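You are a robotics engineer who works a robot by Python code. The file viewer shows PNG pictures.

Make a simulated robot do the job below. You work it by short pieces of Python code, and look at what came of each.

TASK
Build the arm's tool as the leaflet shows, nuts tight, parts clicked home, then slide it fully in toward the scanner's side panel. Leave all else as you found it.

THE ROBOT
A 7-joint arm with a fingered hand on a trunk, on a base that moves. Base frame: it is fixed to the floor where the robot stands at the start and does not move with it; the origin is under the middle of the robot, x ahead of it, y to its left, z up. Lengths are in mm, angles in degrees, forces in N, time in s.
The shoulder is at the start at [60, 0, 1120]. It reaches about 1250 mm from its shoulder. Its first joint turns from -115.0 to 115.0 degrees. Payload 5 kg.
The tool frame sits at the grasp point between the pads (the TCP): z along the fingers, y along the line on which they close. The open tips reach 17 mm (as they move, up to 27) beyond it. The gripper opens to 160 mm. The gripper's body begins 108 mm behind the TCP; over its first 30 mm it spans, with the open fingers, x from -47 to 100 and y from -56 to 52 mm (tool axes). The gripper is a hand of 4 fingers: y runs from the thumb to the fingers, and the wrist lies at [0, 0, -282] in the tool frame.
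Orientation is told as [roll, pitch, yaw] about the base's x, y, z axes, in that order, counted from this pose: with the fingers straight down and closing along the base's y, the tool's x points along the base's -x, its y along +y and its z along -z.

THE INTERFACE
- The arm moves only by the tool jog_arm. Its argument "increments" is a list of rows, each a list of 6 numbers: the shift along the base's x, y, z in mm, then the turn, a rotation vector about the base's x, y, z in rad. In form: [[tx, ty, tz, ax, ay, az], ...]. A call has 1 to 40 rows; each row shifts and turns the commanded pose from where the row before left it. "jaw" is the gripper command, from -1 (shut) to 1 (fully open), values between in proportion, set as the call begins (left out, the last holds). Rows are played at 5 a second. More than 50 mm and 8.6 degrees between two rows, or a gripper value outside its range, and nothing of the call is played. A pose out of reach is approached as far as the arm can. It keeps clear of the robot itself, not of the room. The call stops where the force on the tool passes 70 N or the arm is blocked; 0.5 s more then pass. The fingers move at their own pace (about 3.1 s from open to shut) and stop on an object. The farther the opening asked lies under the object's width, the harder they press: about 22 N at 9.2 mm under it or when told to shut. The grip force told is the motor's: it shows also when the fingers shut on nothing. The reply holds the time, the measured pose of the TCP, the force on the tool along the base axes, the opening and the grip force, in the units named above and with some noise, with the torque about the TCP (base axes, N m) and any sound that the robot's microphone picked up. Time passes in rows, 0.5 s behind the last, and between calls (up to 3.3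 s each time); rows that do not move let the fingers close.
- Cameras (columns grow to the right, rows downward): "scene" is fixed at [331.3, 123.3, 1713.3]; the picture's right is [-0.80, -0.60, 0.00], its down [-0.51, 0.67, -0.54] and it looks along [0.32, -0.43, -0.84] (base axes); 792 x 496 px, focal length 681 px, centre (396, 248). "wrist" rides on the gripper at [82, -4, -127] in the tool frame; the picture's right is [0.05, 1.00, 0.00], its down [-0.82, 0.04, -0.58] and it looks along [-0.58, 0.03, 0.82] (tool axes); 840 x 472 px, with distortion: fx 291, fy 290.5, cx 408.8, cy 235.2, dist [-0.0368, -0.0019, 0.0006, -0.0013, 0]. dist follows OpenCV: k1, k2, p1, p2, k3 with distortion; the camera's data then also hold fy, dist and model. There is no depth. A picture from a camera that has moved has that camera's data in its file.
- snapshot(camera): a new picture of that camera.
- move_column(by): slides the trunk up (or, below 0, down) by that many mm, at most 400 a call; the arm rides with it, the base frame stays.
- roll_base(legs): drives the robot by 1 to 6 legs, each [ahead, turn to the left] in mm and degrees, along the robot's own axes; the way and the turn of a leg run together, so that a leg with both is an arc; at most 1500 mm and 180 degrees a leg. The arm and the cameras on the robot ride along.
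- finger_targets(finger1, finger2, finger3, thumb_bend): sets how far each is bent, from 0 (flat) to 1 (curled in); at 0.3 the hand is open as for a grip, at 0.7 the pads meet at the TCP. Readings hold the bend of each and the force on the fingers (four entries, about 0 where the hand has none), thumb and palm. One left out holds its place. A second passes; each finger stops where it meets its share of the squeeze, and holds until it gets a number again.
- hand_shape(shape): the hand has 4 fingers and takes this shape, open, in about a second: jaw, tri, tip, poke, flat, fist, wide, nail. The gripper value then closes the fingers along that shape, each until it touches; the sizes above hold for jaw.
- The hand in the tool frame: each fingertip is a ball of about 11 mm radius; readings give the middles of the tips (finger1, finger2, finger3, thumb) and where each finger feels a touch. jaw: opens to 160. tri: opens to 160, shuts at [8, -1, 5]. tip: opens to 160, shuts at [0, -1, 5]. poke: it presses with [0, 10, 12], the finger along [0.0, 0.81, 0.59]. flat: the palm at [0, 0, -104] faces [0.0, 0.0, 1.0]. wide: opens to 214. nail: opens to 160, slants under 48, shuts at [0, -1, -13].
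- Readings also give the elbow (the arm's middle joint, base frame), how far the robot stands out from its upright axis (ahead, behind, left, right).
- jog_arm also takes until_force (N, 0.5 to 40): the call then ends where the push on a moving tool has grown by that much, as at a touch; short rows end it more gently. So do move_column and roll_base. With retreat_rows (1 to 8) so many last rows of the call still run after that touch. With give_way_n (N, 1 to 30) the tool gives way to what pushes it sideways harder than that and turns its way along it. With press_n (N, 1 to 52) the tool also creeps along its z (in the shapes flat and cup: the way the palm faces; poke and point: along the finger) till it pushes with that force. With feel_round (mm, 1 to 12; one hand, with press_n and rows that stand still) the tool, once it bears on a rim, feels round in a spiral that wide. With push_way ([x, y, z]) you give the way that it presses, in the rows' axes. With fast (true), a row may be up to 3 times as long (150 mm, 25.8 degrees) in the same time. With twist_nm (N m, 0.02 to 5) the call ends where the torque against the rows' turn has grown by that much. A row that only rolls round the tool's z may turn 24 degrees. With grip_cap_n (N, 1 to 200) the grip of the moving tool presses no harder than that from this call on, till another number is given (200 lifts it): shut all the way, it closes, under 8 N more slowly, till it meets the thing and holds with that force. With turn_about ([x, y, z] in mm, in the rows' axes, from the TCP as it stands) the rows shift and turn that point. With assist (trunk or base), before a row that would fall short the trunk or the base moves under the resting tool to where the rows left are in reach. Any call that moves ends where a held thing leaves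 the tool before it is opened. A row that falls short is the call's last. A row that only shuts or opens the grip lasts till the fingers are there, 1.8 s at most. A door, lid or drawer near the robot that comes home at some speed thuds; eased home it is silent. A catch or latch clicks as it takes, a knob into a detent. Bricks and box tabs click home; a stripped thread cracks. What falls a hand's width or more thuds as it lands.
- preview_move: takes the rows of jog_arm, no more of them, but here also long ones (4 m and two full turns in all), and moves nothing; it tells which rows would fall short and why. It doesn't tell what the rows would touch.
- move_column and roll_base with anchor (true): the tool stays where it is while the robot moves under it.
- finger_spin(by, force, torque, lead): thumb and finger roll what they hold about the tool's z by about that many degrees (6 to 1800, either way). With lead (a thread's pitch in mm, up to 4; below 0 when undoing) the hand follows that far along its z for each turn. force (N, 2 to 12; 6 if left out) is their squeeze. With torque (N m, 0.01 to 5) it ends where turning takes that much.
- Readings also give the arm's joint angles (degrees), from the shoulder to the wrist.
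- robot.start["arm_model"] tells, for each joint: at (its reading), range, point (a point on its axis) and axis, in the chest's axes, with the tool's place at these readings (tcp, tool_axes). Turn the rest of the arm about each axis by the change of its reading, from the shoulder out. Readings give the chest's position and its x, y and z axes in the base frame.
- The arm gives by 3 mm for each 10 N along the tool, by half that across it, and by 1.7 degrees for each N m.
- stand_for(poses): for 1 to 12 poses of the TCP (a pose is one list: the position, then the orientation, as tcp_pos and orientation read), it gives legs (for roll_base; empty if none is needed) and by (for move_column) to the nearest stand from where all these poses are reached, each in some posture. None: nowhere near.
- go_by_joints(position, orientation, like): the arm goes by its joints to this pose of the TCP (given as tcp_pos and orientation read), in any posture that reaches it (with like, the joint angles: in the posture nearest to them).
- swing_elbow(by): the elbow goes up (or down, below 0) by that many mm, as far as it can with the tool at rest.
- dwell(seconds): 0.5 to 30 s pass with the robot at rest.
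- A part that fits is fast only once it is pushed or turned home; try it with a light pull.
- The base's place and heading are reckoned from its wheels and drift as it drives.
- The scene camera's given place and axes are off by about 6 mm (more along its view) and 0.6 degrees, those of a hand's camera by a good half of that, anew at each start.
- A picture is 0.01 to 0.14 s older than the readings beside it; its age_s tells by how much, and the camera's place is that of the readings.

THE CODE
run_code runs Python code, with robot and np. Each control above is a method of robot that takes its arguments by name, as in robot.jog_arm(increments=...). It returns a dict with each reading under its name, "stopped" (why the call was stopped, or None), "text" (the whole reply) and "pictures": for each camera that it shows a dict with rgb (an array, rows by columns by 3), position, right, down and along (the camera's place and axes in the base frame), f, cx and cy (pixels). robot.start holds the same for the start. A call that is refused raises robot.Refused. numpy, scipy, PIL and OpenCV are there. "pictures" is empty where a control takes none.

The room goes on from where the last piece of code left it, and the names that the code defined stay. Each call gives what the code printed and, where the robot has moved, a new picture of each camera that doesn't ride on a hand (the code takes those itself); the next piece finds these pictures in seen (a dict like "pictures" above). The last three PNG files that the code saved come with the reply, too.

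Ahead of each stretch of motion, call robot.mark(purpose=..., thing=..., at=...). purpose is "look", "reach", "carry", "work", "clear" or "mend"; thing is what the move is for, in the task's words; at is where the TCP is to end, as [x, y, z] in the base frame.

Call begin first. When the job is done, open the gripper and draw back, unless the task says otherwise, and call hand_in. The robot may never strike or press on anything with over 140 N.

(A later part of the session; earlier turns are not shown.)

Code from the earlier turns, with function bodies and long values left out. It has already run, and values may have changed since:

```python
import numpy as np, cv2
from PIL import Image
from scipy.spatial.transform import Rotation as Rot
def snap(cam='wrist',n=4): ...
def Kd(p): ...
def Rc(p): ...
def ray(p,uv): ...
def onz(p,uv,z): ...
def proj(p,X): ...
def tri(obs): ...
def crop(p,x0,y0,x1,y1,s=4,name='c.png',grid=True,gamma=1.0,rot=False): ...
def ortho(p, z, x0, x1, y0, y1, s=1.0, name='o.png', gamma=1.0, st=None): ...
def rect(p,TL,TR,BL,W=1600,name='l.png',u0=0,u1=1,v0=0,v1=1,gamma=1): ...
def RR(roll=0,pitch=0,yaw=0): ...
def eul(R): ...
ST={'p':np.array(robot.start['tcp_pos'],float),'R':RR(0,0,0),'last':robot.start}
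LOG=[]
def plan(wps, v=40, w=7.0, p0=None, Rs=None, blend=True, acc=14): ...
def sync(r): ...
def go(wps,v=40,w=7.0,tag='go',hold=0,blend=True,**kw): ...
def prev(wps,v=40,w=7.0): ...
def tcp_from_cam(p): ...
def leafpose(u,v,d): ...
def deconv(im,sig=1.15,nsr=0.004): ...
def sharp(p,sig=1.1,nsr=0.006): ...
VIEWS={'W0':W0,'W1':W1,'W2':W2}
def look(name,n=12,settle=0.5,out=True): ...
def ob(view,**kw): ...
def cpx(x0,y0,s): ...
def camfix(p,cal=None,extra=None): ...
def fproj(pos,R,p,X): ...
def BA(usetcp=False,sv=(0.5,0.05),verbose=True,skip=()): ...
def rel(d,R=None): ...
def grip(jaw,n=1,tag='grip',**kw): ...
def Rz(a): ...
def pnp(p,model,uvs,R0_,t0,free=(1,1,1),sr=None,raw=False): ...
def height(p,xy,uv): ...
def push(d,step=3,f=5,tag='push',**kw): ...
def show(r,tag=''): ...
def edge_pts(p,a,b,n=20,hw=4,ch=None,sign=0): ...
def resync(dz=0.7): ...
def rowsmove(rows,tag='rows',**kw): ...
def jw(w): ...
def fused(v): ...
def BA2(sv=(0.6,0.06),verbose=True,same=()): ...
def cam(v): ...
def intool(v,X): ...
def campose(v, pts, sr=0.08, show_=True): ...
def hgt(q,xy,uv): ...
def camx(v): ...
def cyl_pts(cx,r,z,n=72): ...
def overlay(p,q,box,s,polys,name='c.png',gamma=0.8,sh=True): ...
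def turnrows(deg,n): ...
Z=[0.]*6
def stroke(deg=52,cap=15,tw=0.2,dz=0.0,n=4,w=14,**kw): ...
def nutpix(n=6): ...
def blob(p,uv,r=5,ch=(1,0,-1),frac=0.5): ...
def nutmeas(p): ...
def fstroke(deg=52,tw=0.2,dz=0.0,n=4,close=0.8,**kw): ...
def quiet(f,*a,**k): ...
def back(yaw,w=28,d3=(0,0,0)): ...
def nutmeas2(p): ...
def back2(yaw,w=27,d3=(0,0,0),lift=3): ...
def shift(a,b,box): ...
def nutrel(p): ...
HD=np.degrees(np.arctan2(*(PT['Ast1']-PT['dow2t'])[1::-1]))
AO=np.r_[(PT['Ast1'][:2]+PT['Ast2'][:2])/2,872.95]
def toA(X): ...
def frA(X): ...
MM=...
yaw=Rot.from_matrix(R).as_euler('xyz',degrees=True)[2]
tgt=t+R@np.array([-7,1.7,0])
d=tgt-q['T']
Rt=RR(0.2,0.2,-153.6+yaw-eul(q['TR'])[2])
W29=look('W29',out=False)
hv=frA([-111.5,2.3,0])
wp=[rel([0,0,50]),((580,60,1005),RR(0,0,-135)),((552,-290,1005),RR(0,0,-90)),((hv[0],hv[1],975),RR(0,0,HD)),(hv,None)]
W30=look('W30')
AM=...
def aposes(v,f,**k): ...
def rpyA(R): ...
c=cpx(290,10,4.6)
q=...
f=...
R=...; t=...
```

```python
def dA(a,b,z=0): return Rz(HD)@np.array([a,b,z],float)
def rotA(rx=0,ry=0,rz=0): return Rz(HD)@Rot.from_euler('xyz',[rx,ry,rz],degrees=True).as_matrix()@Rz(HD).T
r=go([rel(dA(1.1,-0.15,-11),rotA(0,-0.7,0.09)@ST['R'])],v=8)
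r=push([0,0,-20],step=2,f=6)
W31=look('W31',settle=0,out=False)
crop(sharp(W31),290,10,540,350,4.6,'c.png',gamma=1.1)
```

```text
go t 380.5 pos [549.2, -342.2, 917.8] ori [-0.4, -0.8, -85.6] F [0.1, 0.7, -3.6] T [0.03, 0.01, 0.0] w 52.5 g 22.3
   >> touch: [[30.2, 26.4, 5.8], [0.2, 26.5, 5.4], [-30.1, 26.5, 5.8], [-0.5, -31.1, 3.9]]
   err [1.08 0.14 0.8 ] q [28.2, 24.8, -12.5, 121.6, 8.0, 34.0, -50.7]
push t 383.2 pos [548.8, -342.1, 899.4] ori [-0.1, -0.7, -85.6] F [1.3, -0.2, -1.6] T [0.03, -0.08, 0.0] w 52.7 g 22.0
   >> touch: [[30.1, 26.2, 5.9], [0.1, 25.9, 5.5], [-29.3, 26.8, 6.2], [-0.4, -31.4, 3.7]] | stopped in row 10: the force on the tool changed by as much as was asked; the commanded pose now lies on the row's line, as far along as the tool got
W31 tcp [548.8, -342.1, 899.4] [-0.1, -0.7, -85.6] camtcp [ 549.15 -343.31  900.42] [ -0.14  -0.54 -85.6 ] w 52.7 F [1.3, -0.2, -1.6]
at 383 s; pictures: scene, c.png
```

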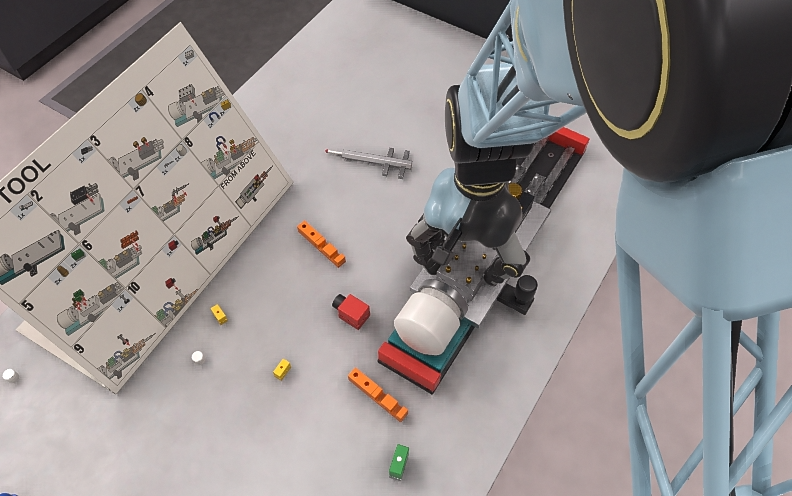

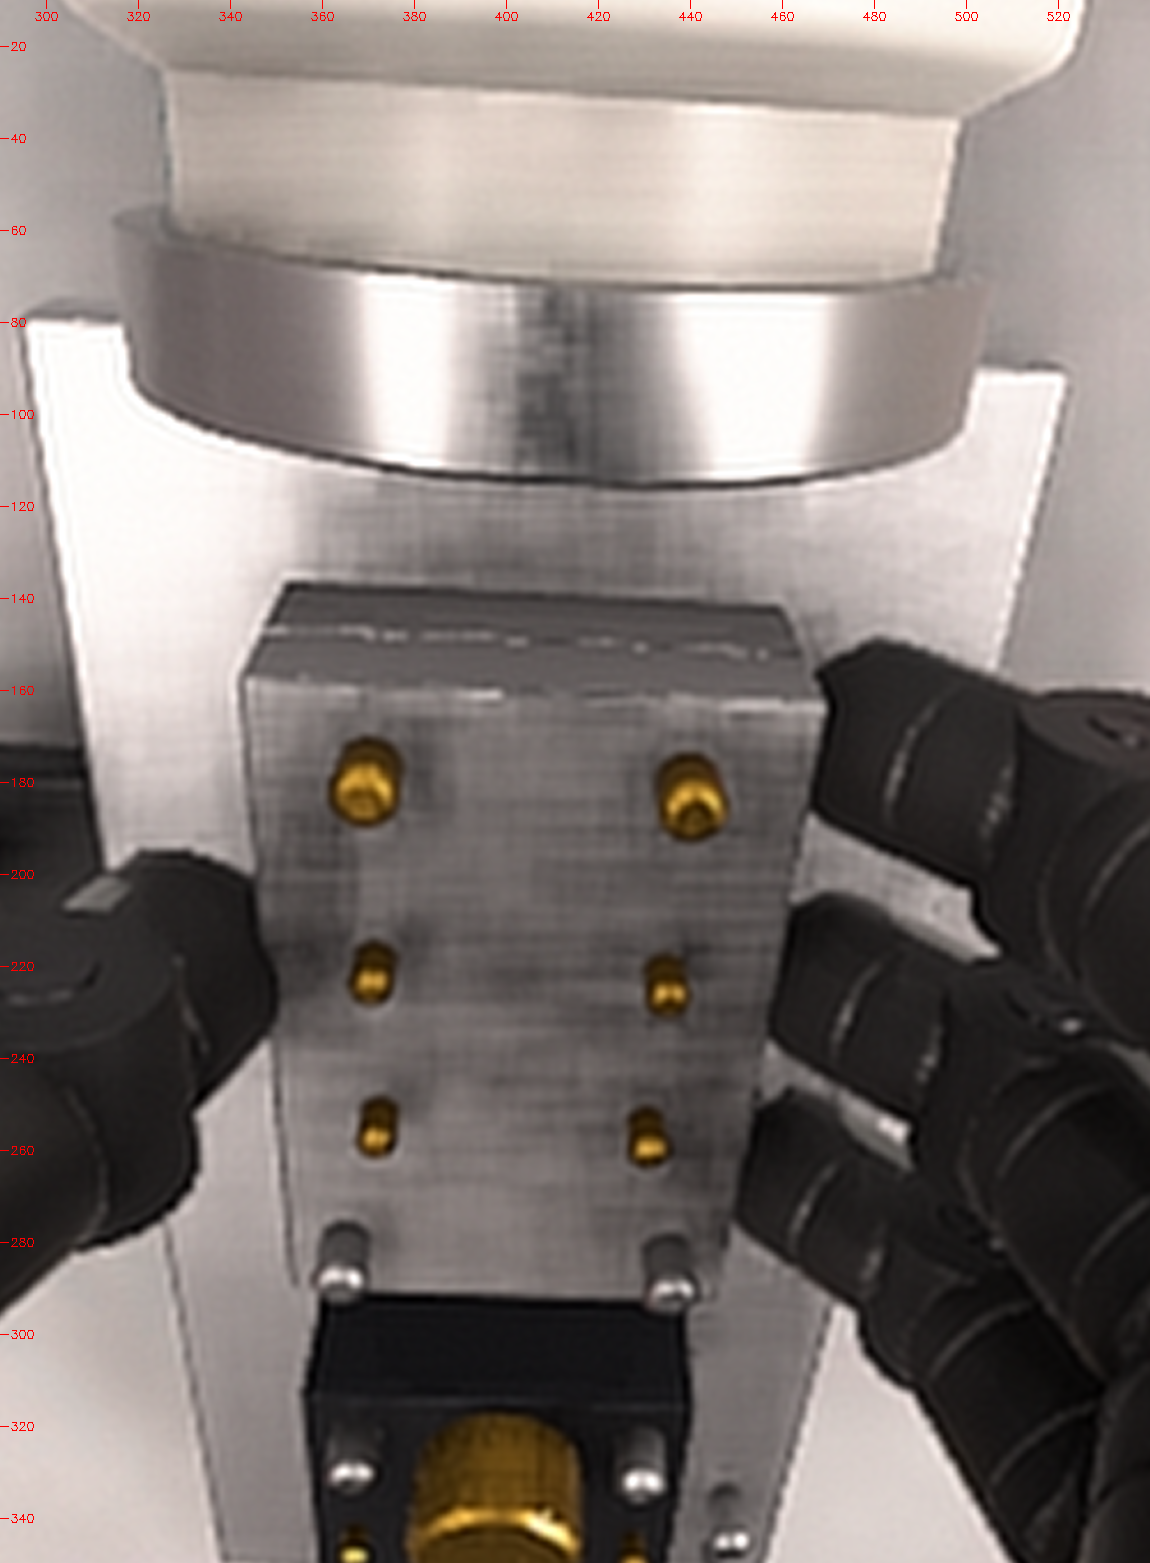

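```python
import inspect
print(Z)
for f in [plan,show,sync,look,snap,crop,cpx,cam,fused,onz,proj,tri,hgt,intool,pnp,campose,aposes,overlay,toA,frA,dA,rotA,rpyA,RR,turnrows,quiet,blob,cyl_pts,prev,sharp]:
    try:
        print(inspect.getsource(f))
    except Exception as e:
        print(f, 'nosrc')
print(ST['p'],eul(ST['R']))
print(AM)
print(MM)
```

```text
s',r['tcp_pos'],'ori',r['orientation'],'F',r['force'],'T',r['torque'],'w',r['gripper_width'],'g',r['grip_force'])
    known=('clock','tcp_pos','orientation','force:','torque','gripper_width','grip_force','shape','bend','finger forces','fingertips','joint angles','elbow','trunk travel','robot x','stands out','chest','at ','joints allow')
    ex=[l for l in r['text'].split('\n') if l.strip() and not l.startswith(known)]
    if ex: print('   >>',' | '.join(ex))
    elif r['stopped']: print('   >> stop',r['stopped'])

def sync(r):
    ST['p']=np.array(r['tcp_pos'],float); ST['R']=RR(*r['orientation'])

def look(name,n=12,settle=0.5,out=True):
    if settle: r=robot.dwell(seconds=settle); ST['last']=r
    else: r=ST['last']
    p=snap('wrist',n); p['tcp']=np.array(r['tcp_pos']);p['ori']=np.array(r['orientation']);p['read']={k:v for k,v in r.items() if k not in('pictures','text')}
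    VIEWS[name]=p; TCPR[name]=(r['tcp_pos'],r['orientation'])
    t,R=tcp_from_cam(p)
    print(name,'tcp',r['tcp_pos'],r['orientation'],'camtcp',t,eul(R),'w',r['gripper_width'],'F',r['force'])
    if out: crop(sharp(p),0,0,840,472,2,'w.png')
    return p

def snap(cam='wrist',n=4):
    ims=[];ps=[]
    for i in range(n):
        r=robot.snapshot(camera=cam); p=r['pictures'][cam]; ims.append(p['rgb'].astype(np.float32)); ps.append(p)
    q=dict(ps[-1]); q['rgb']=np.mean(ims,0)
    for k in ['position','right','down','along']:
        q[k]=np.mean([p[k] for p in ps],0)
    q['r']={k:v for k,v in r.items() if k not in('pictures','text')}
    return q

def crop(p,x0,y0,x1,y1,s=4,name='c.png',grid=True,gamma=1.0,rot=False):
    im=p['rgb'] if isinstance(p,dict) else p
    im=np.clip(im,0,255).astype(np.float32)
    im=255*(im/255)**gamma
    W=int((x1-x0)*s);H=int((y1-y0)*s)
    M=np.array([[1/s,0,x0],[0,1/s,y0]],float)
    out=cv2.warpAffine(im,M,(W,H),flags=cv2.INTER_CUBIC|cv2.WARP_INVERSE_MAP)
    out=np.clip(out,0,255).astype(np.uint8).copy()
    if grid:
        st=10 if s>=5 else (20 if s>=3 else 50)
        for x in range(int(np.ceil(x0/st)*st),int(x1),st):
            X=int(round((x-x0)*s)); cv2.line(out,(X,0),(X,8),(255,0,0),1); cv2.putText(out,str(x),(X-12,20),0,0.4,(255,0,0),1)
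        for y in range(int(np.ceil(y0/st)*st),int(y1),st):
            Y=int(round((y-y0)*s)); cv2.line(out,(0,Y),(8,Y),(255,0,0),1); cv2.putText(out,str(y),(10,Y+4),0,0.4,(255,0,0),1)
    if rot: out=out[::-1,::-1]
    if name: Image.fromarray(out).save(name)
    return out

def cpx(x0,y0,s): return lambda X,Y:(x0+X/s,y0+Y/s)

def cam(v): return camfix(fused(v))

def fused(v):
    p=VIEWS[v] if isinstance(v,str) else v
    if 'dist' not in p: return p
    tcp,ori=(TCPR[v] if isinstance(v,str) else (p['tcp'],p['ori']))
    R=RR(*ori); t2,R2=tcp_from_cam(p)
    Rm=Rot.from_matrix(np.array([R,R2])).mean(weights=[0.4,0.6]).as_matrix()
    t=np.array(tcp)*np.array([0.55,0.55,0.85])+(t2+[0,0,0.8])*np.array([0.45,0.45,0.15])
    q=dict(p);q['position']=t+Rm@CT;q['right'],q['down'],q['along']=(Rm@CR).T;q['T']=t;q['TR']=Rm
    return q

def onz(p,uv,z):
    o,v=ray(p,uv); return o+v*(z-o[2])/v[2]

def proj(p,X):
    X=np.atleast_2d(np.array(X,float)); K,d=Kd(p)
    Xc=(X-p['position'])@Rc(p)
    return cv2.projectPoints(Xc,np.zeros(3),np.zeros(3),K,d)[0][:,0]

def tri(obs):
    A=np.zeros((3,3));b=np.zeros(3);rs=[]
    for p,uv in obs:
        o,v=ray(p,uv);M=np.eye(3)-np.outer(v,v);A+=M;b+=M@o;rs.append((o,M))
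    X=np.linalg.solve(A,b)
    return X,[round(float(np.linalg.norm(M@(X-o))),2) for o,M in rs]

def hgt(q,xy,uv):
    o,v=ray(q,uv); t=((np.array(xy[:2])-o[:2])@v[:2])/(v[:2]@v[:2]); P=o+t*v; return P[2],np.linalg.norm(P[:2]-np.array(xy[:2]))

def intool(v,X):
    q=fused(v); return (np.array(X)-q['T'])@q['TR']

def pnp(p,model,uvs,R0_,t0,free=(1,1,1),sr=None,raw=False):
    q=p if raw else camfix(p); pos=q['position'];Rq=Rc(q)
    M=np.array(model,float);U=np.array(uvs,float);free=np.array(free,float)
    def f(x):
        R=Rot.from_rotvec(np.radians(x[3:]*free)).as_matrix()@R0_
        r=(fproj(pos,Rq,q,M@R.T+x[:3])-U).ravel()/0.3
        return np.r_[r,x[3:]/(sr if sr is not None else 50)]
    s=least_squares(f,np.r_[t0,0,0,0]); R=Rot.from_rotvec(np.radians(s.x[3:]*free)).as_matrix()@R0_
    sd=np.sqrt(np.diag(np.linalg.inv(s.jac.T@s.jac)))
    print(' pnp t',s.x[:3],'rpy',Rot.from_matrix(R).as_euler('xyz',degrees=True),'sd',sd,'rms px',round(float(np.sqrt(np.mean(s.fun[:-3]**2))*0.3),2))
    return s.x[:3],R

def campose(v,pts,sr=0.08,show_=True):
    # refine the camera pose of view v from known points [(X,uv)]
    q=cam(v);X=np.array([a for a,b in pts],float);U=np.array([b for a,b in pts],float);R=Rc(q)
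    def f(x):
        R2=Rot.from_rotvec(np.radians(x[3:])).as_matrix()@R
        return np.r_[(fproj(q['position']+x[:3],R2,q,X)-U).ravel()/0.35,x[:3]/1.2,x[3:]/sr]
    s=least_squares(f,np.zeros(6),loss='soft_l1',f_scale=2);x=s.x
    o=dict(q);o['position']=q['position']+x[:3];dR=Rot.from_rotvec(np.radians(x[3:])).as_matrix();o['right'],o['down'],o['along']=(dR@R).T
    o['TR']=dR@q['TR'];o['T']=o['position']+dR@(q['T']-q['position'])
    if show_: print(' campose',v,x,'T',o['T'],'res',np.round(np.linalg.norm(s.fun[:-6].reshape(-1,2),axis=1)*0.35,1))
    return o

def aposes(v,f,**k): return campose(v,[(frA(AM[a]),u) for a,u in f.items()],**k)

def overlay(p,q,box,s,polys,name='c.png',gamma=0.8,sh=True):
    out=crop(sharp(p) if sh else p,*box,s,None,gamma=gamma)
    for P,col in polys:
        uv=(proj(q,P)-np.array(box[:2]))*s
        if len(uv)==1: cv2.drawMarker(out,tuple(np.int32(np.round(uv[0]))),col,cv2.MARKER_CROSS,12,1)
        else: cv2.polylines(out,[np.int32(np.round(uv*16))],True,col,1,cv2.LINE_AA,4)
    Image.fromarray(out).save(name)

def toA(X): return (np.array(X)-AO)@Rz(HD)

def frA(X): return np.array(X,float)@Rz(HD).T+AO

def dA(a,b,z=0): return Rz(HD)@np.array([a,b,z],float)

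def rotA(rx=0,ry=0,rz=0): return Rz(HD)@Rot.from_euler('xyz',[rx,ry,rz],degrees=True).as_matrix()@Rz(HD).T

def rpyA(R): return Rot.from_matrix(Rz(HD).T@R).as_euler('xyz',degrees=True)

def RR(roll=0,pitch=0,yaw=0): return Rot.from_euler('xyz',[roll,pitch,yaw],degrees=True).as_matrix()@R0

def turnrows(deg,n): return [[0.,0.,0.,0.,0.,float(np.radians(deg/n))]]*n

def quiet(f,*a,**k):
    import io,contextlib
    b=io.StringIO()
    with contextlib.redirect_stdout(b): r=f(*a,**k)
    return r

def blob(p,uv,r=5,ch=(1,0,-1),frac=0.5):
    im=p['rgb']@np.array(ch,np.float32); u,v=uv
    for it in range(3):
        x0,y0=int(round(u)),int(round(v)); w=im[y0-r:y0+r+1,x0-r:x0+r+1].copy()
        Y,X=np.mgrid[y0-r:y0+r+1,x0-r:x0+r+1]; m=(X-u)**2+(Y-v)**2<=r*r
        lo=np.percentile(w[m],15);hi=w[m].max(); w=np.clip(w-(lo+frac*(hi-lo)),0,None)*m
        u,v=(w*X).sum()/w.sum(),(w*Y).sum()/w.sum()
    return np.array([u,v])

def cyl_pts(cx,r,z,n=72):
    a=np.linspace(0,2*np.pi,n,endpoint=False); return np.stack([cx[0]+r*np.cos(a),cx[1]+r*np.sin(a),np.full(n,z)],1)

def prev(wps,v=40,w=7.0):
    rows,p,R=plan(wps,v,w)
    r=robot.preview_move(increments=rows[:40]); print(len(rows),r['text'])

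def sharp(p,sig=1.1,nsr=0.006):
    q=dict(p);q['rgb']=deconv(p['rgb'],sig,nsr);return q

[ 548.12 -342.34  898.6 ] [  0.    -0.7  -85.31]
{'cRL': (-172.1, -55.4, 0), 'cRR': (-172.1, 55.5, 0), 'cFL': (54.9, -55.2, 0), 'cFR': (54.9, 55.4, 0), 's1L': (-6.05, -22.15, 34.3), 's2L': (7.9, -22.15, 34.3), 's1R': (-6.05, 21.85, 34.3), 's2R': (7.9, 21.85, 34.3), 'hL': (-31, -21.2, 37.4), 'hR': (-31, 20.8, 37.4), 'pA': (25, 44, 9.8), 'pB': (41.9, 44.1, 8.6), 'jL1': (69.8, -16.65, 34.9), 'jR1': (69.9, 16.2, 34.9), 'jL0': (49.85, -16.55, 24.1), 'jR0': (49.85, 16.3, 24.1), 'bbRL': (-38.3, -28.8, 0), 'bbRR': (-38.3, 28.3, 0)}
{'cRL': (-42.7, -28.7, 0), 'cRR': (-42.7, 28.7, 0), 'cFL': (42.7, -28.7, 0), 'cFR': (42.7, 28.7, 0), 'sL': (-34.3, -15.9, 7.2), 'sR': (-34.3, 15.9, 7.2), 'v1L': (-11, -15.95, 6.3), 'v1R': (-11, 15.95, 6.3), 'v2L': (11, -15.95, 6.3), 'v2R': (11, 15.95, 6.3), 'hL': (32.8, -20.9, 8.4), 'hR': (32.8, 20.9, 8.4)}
at 383 s; pictures: none, as the robot has not moved
```

```python
robot.mark(purpose='work',thing='manifold',at=[548.1,-342.3,898.0])
r=robot.jog_arm(increments=[[0.]*6]*12,press_n=22)
show(r,'press'); print(r['text'])
print(r['fingertips'])
p=look('W32',settle=0)
```

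```text
press t 385.8 pos [548.1, -342.1, 900.0] ori [0.0, -0.8, -85.6] F [-0.2, -1.4, 17.7] T [0.05, -0.07, 0.03] w 53.2 g 21.7
   >> mean force: [0.18, -1.63, 16.38] | touch: [[29.3, 26.3, 6.4], [0.2, 25.9, 6.0], [-30.8, 25.5, 6.2], [-0.5, -31.7, 4.0]]
clock: 385.8
tcp_pos: [548.1, -342.1, 900.0]
orientation: [0.0, -0.8, -85.6]
force: [-0.2, -1.4, 17.7]
mean force: [0.18, -1.63, 16.38]
torque: [0.05, -0.07, 0.03]
gripper_width: 53.2
grip_force: 21.7
shape: jaw
bend: [0.58, 0.58, 0.58, 0.55]
finger forces: [8.3, 8.2, 7.9, 0.1, 24.2, 0.0]
fingertips: [[29.9, 33.6, 6.4], [0.2, 34.1, 5.1], [-30.2, 34.2, 5.8], [0.7, -40.8, 4.1]]
touch: [[29.3, 26.3, 6.4], [0.2, 25.9, 6.0], [-30.8, 25.5, 6.2], [-0.5, -31.7, 4.0]]
joint angles: [29.0, 26.5, -11.7, 122.0, 8.7, 31.7, -51.4]
elbow: [353.2, -134.6, 1550.1]
joints allow a turn about the tool's z of: [270.0, -190.0]
trunk travel left (down, up): [-475.0, 515.0]
robot x, y, heading: [67.5, -2.2, -0.2]
stands out: [561.0, 310.0, 350.0, 407.0]
chest position: [69.4, -0.7, 1120.6]
chest axes: [[1.0, -0.0006, 0.0005], [0.0006, 1.0, -0.0003], [-0.0005, 0.0003, 1.0]]
[[29.9, 33.6, 6.4], [0.2, 34.1, 5.1], [-30.2, 34.2, 5.8], [0.7, -40.8, 4.1]]
W32 tcp [548.1, -342.1, 900.0] [0.0, -0.8, -85.6] camtcp [ 548.88 -343.36  899.28] [  0.02  -0.71 -85.64] w 53.2 F [-0.2, -1.4, 17.7]
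at 386 s; pictures: scene, w.png
```

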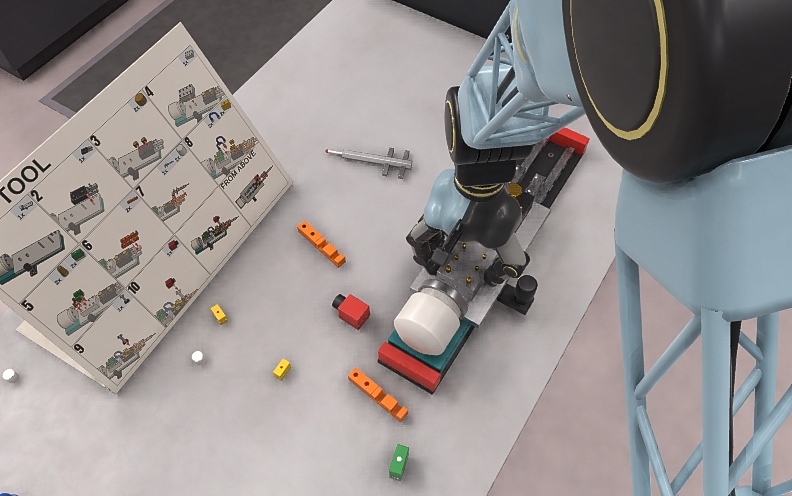

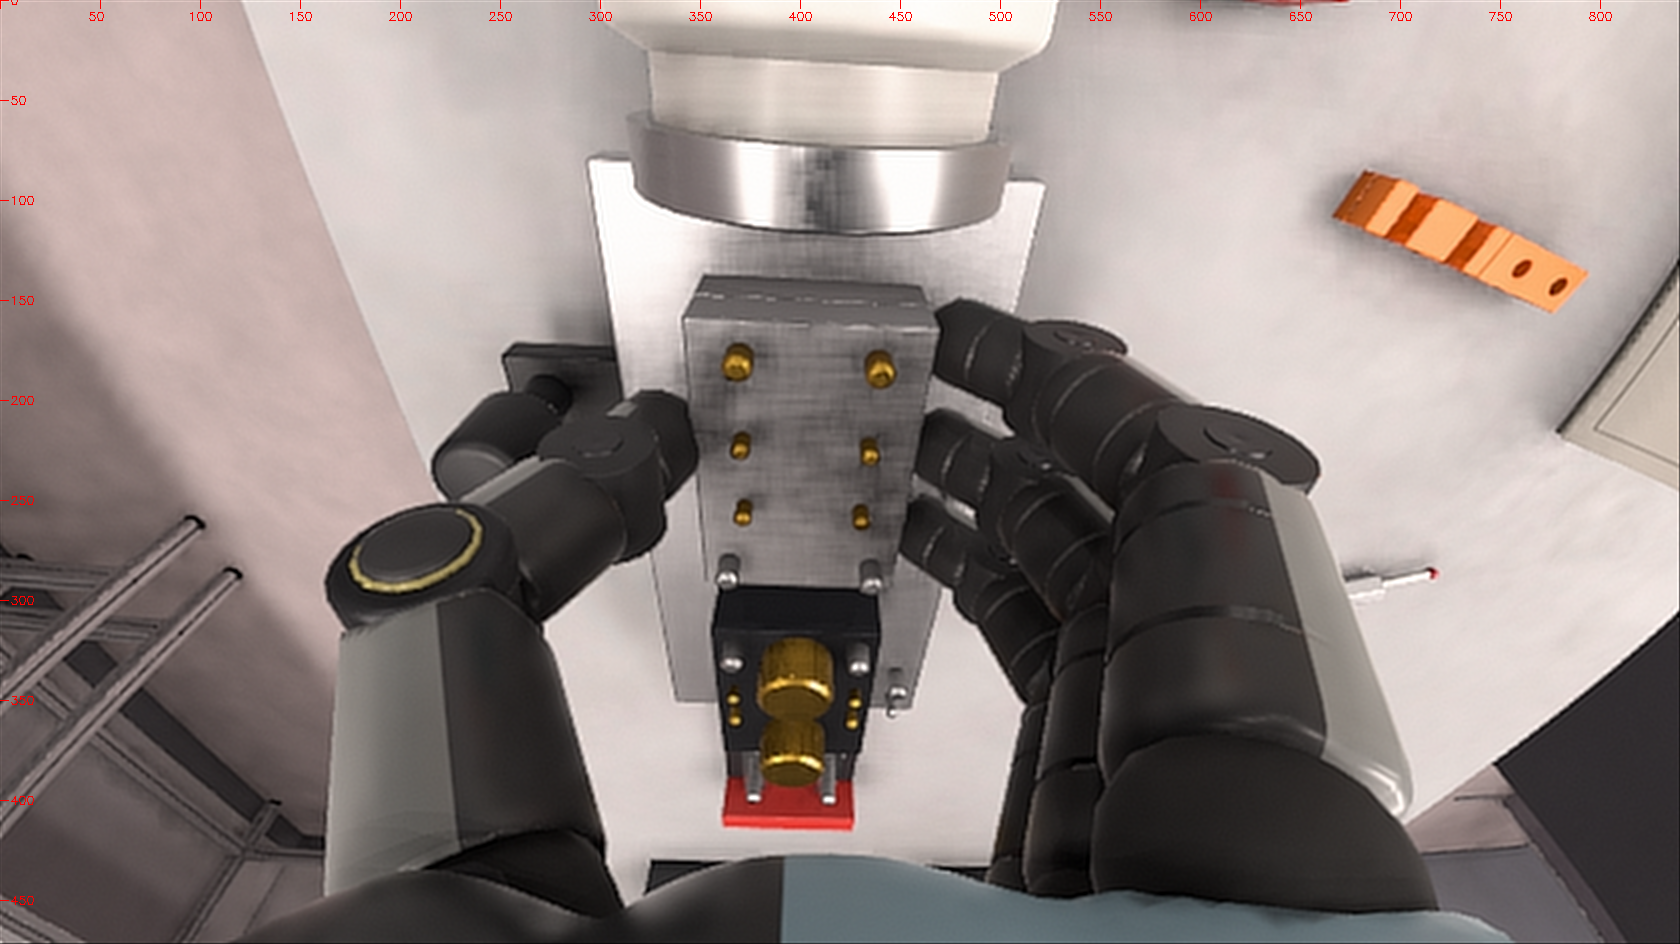

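```python
p=VIEWS['W32']
crop(sharp(p),280,60,540,260,6,'c1.png',gamma=1.3)
crop(sharp(p),320,230,490,420,6,'c2.png',gamma=0.8)
for l in LOG[-8:]: print(l if isinstance(l,str) else {k:l[k] for k in ['clock','tcp_pos','force','gripper_width'] if k in l} if isinstance(l,dict) else (l[0],l[1]['clock'],l[1]['tcp_pos'],l[1]['force']))
```

```text
('shape', 365.2, [555.7, -439.3, 991.0], [0.0, 0.3, 0.0])
('go', 369.9, [584.3, 246.0, 904.3], [-1.1, -0.3, -0.5])
('go', 371.8, [591.3, 246.0, 848.7], [-0.5, -0.3, 0.3])
('grip', 373.7, [592.8, 246.8, 848.9], [-0.1, 0.4, 0.4])
('go', 379.2, [548.7, -341.1, 929.4], [-0.1, 0.9, -3.9])
('go', 380.5, [549.2, -342.2, 917.8], [0.1, 0.7, -3.6])
('push', 383.2, [548.8, -342.1, 899.4], [1.3, -0.2, -1.6])
('press', 385.8, [548.1, -342.1, 900.0], [-0.2, -1.4, 17.7])
at 386 s; pictures: c1.png, c2.png
```

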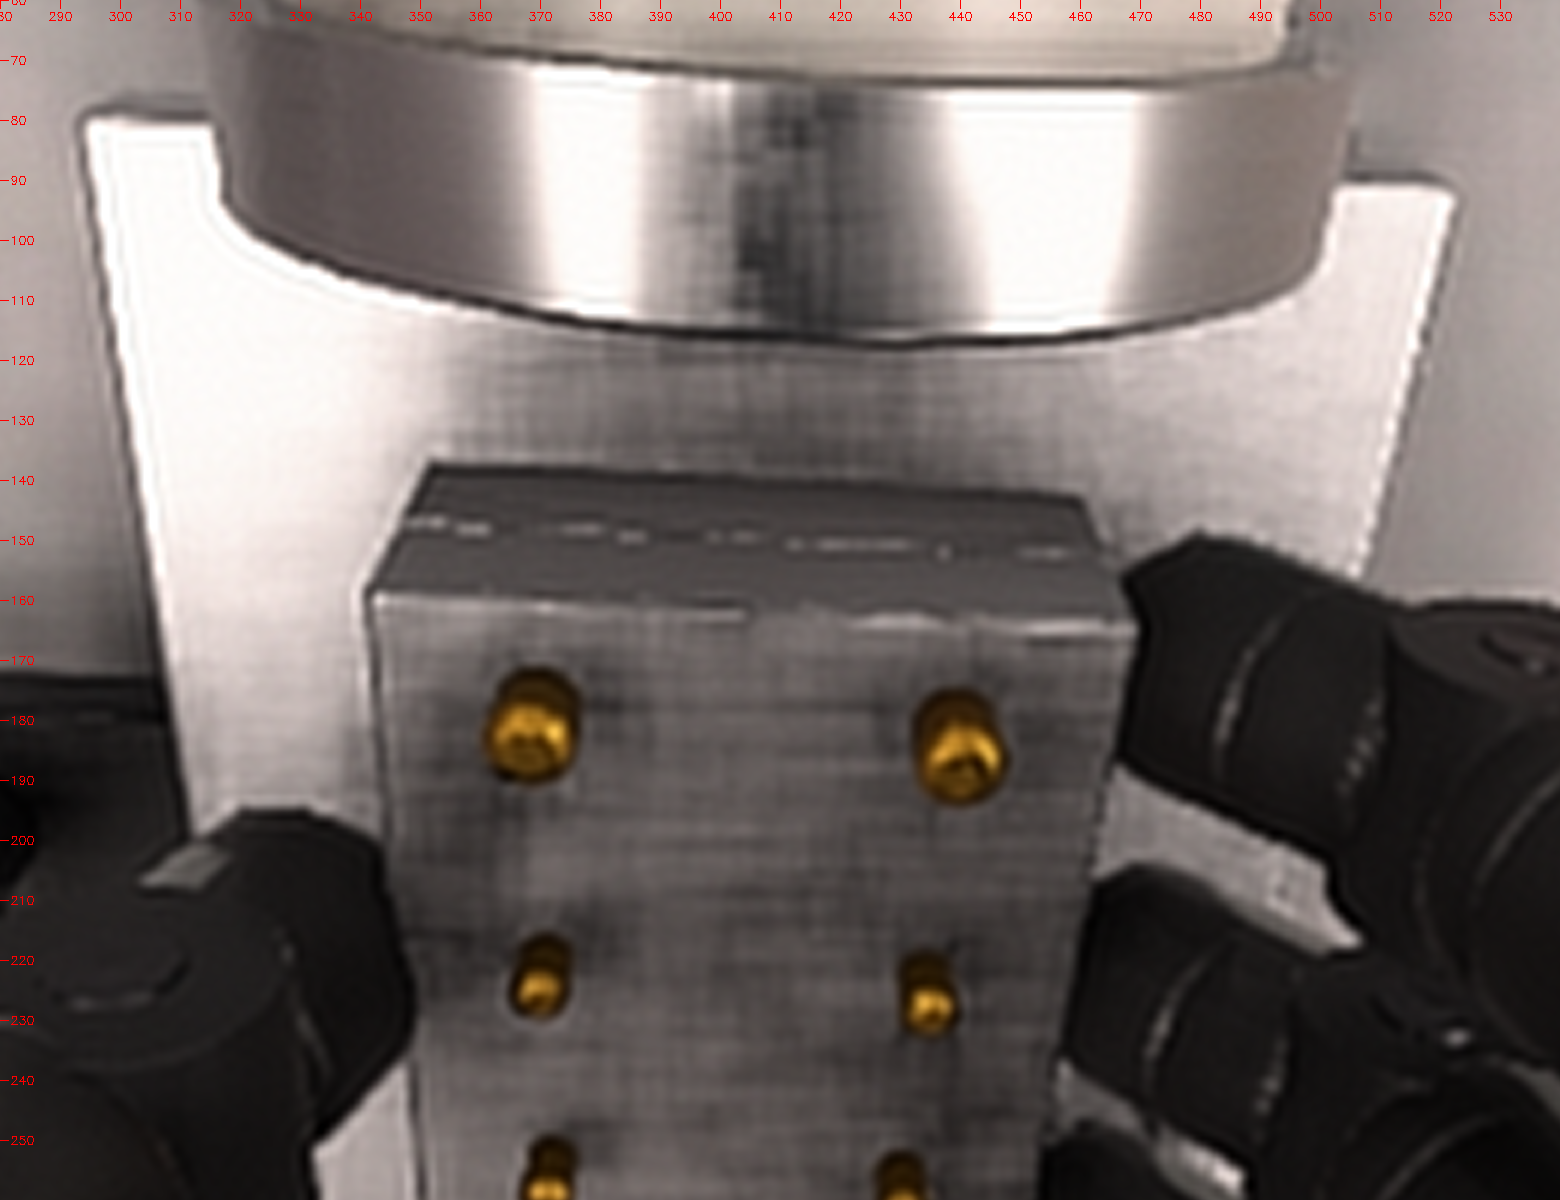

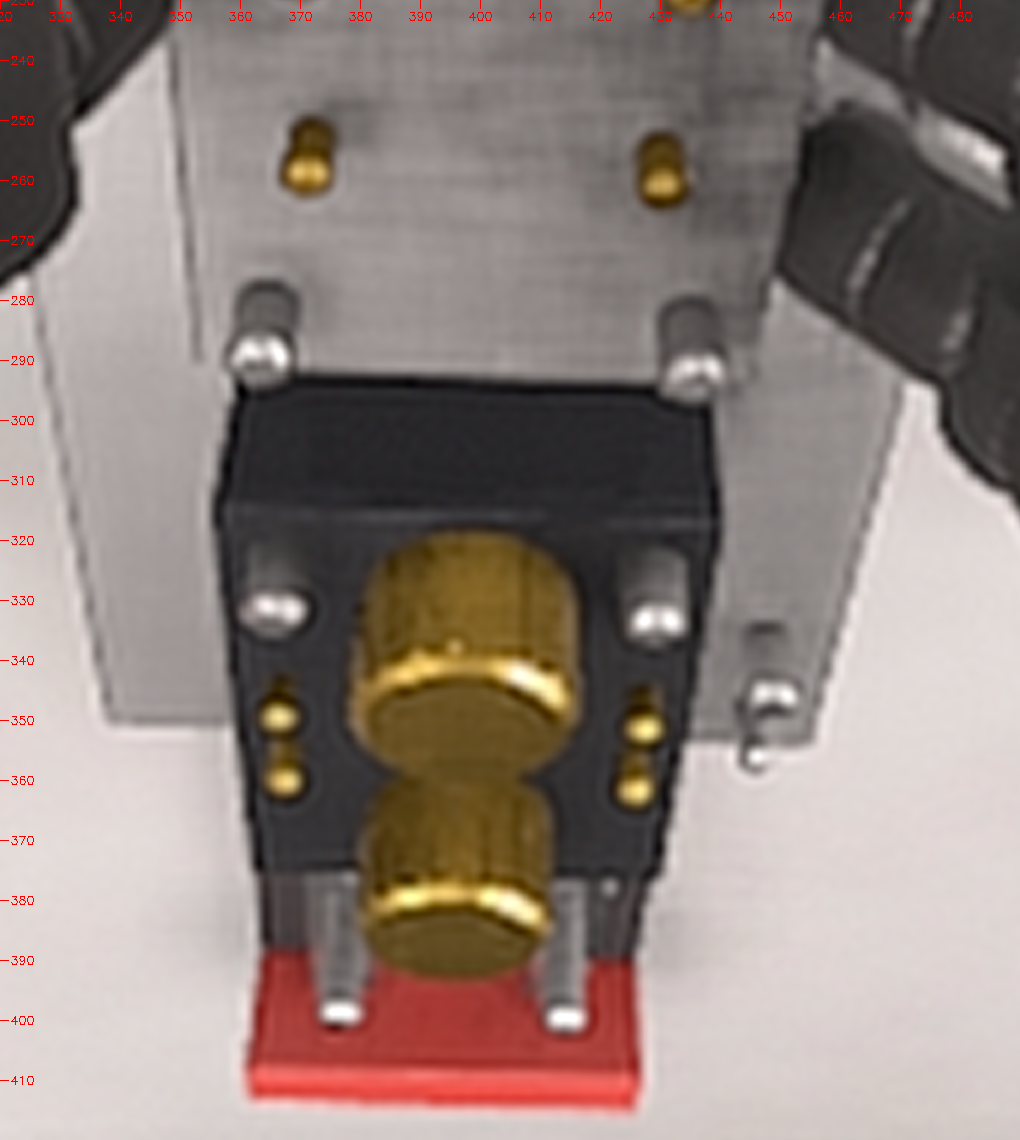

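```python
c1=cpx(280,60,6);c2=cpx(320,230,6)
q=aposes('W32',{'cRL':c1(82,117),'cRR':c1(1456,187),'cFL':c2(107,720),'cFR':c2(813,742),'s1L':c2(279,716),'s2L':c2(284,780),'s1R':c2(646,727),'s2R':c2(634,790),'hL':c2(274,612),'hR':c2(657,622),'pA':c2(772,697),'jL1':c2(340,1012),'jR1':c2(565,1018)})
f={'cRL':c1(366,594),'cRR':c1(1138,624),'sL':c1(530,742),'sR':c1(962,762),'v1L':c1(538,992),'v1R':c1(932,1010),'v2L':c2(306,174),'v2R':c2(663,185),'hL':c2(260,359),'hR':c2(695,376)}
mod=[MM[k] for k in f]+[(-42.7,-28.7,-29.2),(-42.7,28.7,-29.2)];uv=list(f.values())+[c1(428,463),c1(1083,495)]
t,R=pnp(q,mod,uv,Rz(HD),frA((-104,0,29)),raw=True)
print(toA(t),rpyA(R))
print(toA(onz(q,c1(428,463),AO[2])),toA(onz(q,c1(1083,495),AO[2])))
print(ST['p'])
```

```text
campose W32 [ 0.24 -1.3  -0.56  0.07 -0.03 -0.04] T [ 548.7  -343.82  899.35] res [2.  1.2 1.5 1.5 0.5 0.6 0.3 0.6 0.4 0.2 0.4 0.5 0.5]
 pnp t [ 546.52 -350.08  901.37] rpy [ -0.18   0.39 -85.48] sd [0.05 0.1  0.16 0.15 0.19 0.1 ] rms px 0.36
[-102.81   -0.06   28.42] [-0.18  0.39 -0.08]
[-145.7   -28.83    0.  ] [-145.75   28.72    0.  ]
[ 548.12 -342.34  898.6 ]
at 386 s; pictures: none, as the robot has not moved
```

```python
robot.mark(purpose='work',thing='manifold',at=[548.1,-342.3,902.0])
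r=robot.jog_arm(increments=[[0,0,1.7,0,0,0]]*5+[[0.]*6]*3)
show(r,'pull')
p=look('W33',settle=0,out=False)
a=VIEWS['W32'];b=VIEWS['W33']
im=np.concatenate([crop(sharp(a),280,60,540,420,3,None),crop(sharp(b),280,60,540,420,3,None)],1);Image.fromarray(im).save('c1.png')
```

```text
pull t 387.5 pos [548.4, -340.7, 900.6] ori [0.0, -0.6, -85.5] F [1.4, -2.9, -2.1] T [0.04, -0.06, 0.01] w 52.8 g 21.7
   >> mean force: [1.51, -2.46, -2.28] | touch: [[29.7, 25.8, 5.6], [0.0, 26.1, 6.0], [-30.6, 26.2, 6.2], [0.1, -31.1, 4.0]]
W33 tcp [548.4, -340.7, 900.6] [0.0, -0.6, -85.5] camtcp [ 548.4  -344.36  899.04] [ -0.12  -0.62 -85.54] w 52.8 F [1.4, -2.9, -2.1]
at 388 s; pictures: scene, c1.png
```

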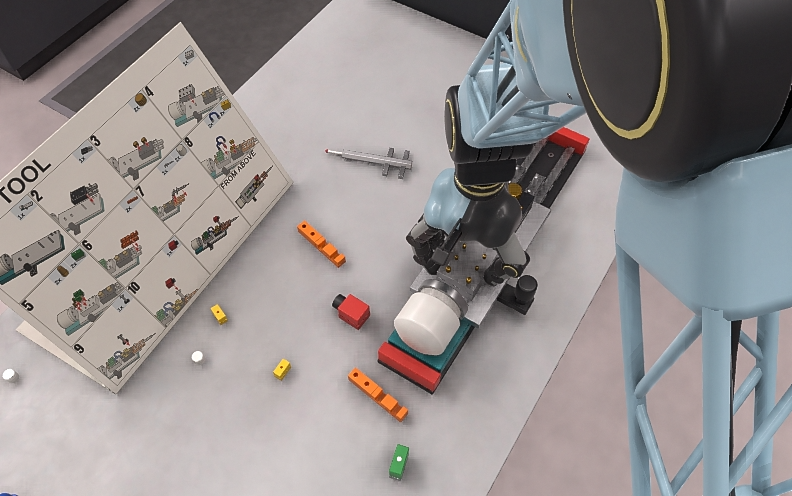

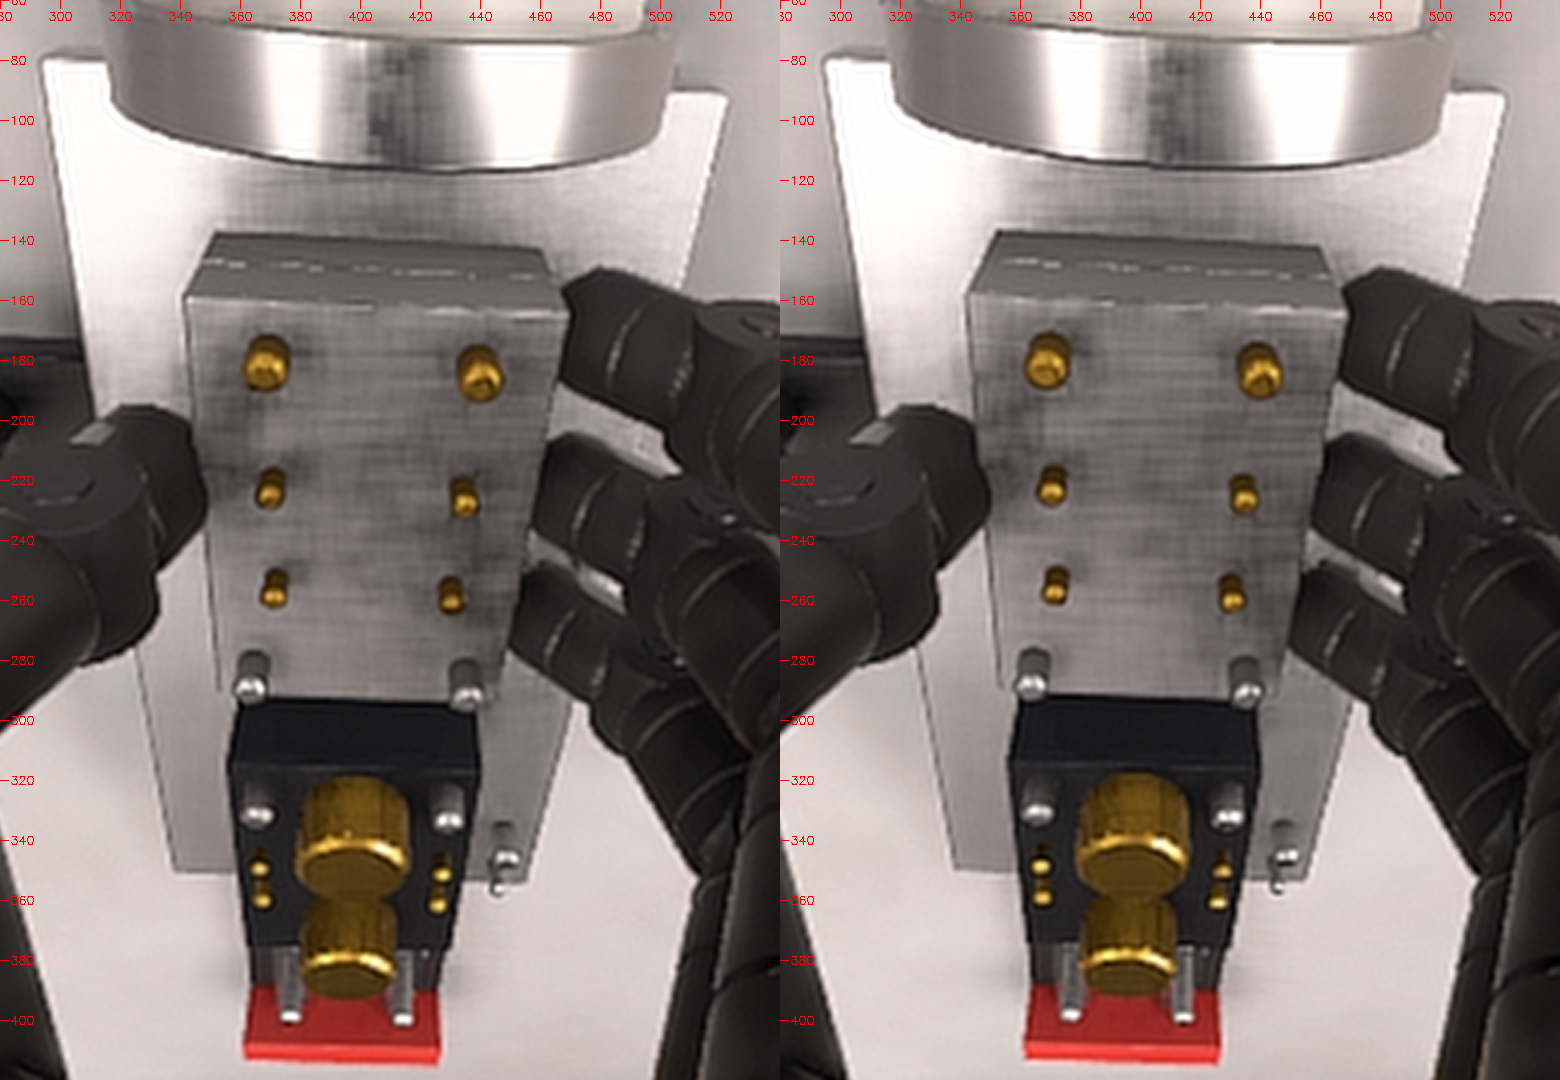

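```python
r=robot.jog_arm(increments=[[0,0,1.25,0,0,0]]*2+[[0.]*6]*4)
show(r,'pull')
p=look('W34',settle=0,out=False)
a=VIEWS['W33'];b=VIEWS['W34']
im=np.concatenate([crop(sharp(a),280,60,540,420,3,None),crop(sharp(b),280,60,540,420,3,None)],1);Image.fromarray(im).save('c1.png')
```

```text
pull t 388.8 pos [547.9, -341.8, 903.4] ori [-0.2, -0.8, -85.4] F [2.6, -2.8, -3.6] T [0.01, -0.06, 0.01] w 52.8 g 21.8
   >> mean force: [1.91, -2.44, -4.35] | touch: [[29.8, 26.1, 5.8], [-0.3, 25.7, 5.2], [-29.3, 25.6, 5.9], [0.8, -32.0, 3.4]]
W34 tcp [547.9, -341.8, 903.4] [-0.2, -0.8, -85.4] camtcp [ 549.11 -342.78  902.17] [ -0.16  -0.72 -85.55] w 52.8 F [2.6, -2.8, -3.6]
at 389 s; pictures: scene, c1.png
```

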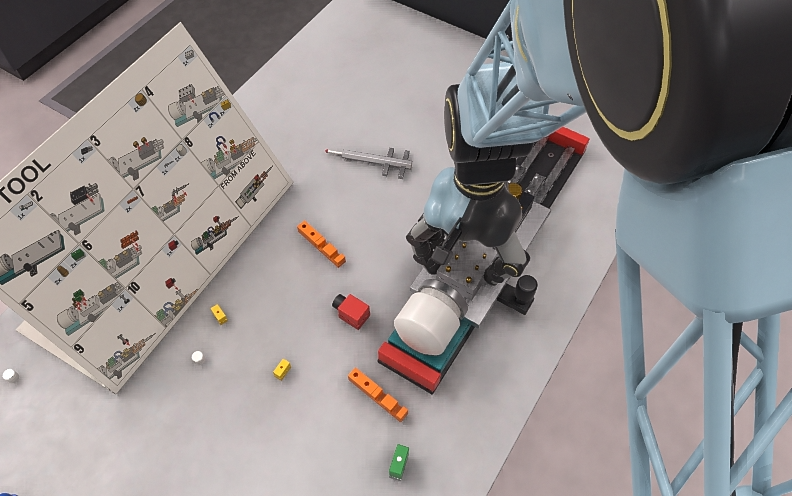

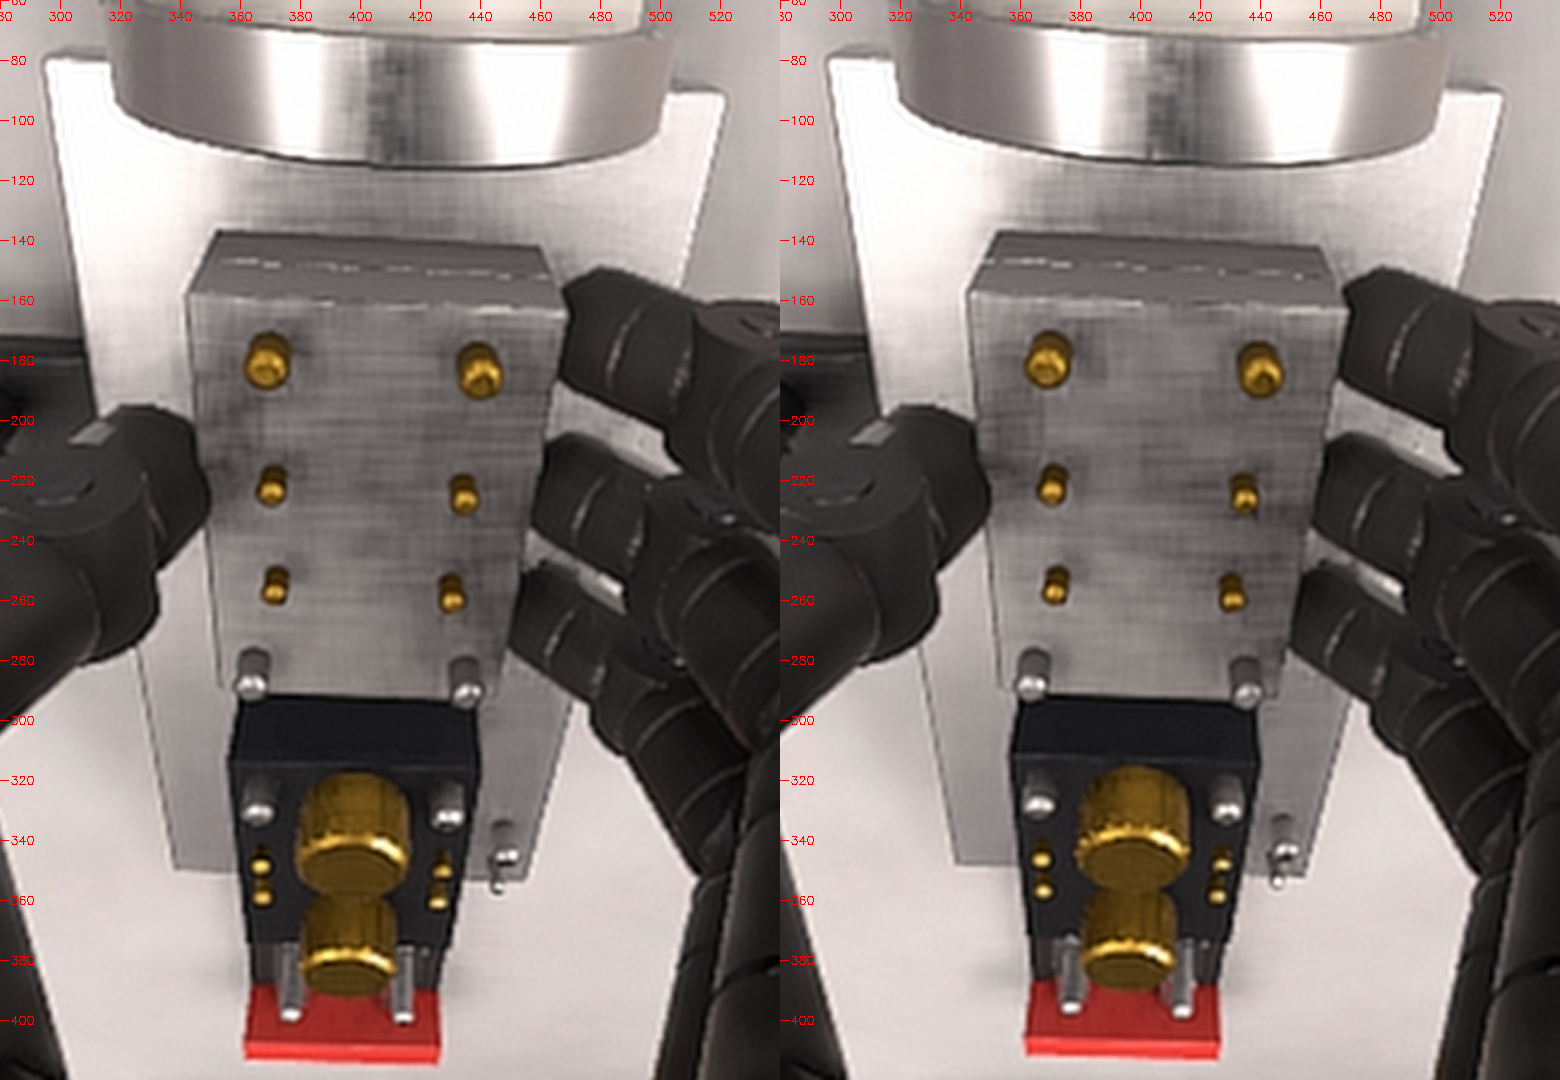

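```python
ks=[k for k in VIEWS if k.startswith('W')]
th=[]
for k in ks:
    im=cv2.resize(np.clip(VIEWS[k]['rgb'],0,255).astype(np.uint8),(280,157),interpolation=cv2.INTER_AREA).copy(); cv2.putText(im,k,(5,20),0,0.7,(255,0,0),2); th.append(im)
while len(th)%6: th.append(np.zeros_like(th[0]))
Image.fromarray(np.concatenate([np.concatenate(th[i:i+6],1) for i in range(0,len(th),6)],0)).save('c1.png')
print(list(VIEWS))
import os; print([f for f in os.listdir('.') if f.endswith('png')])
```

```text
['W0', 'W1', 'W2', 'W3', 'S0', 'W4', 'W5', 'W6', 'W7', 'W8', 'W9', 'W10', 'W11', 'W12', 'W13', 'W14', 'W15', 'W16', 'W17', 'W18', 'W19', 'W20', 'W21', 'W22', 'W23', 'W24', 'W25', 'W26', 'W27', 'W28', 'W29', 'W30', 'W31', 'W32', 'W33', 'W34']
['s0.png', 'c2.png', 'c.png', 'w.png', 'l0.png', 'l.png', 'c1.png', 'c3.png', 'w0.png', 'o2.png', 'o.png']
at 389 s; pictures: c1.png
```

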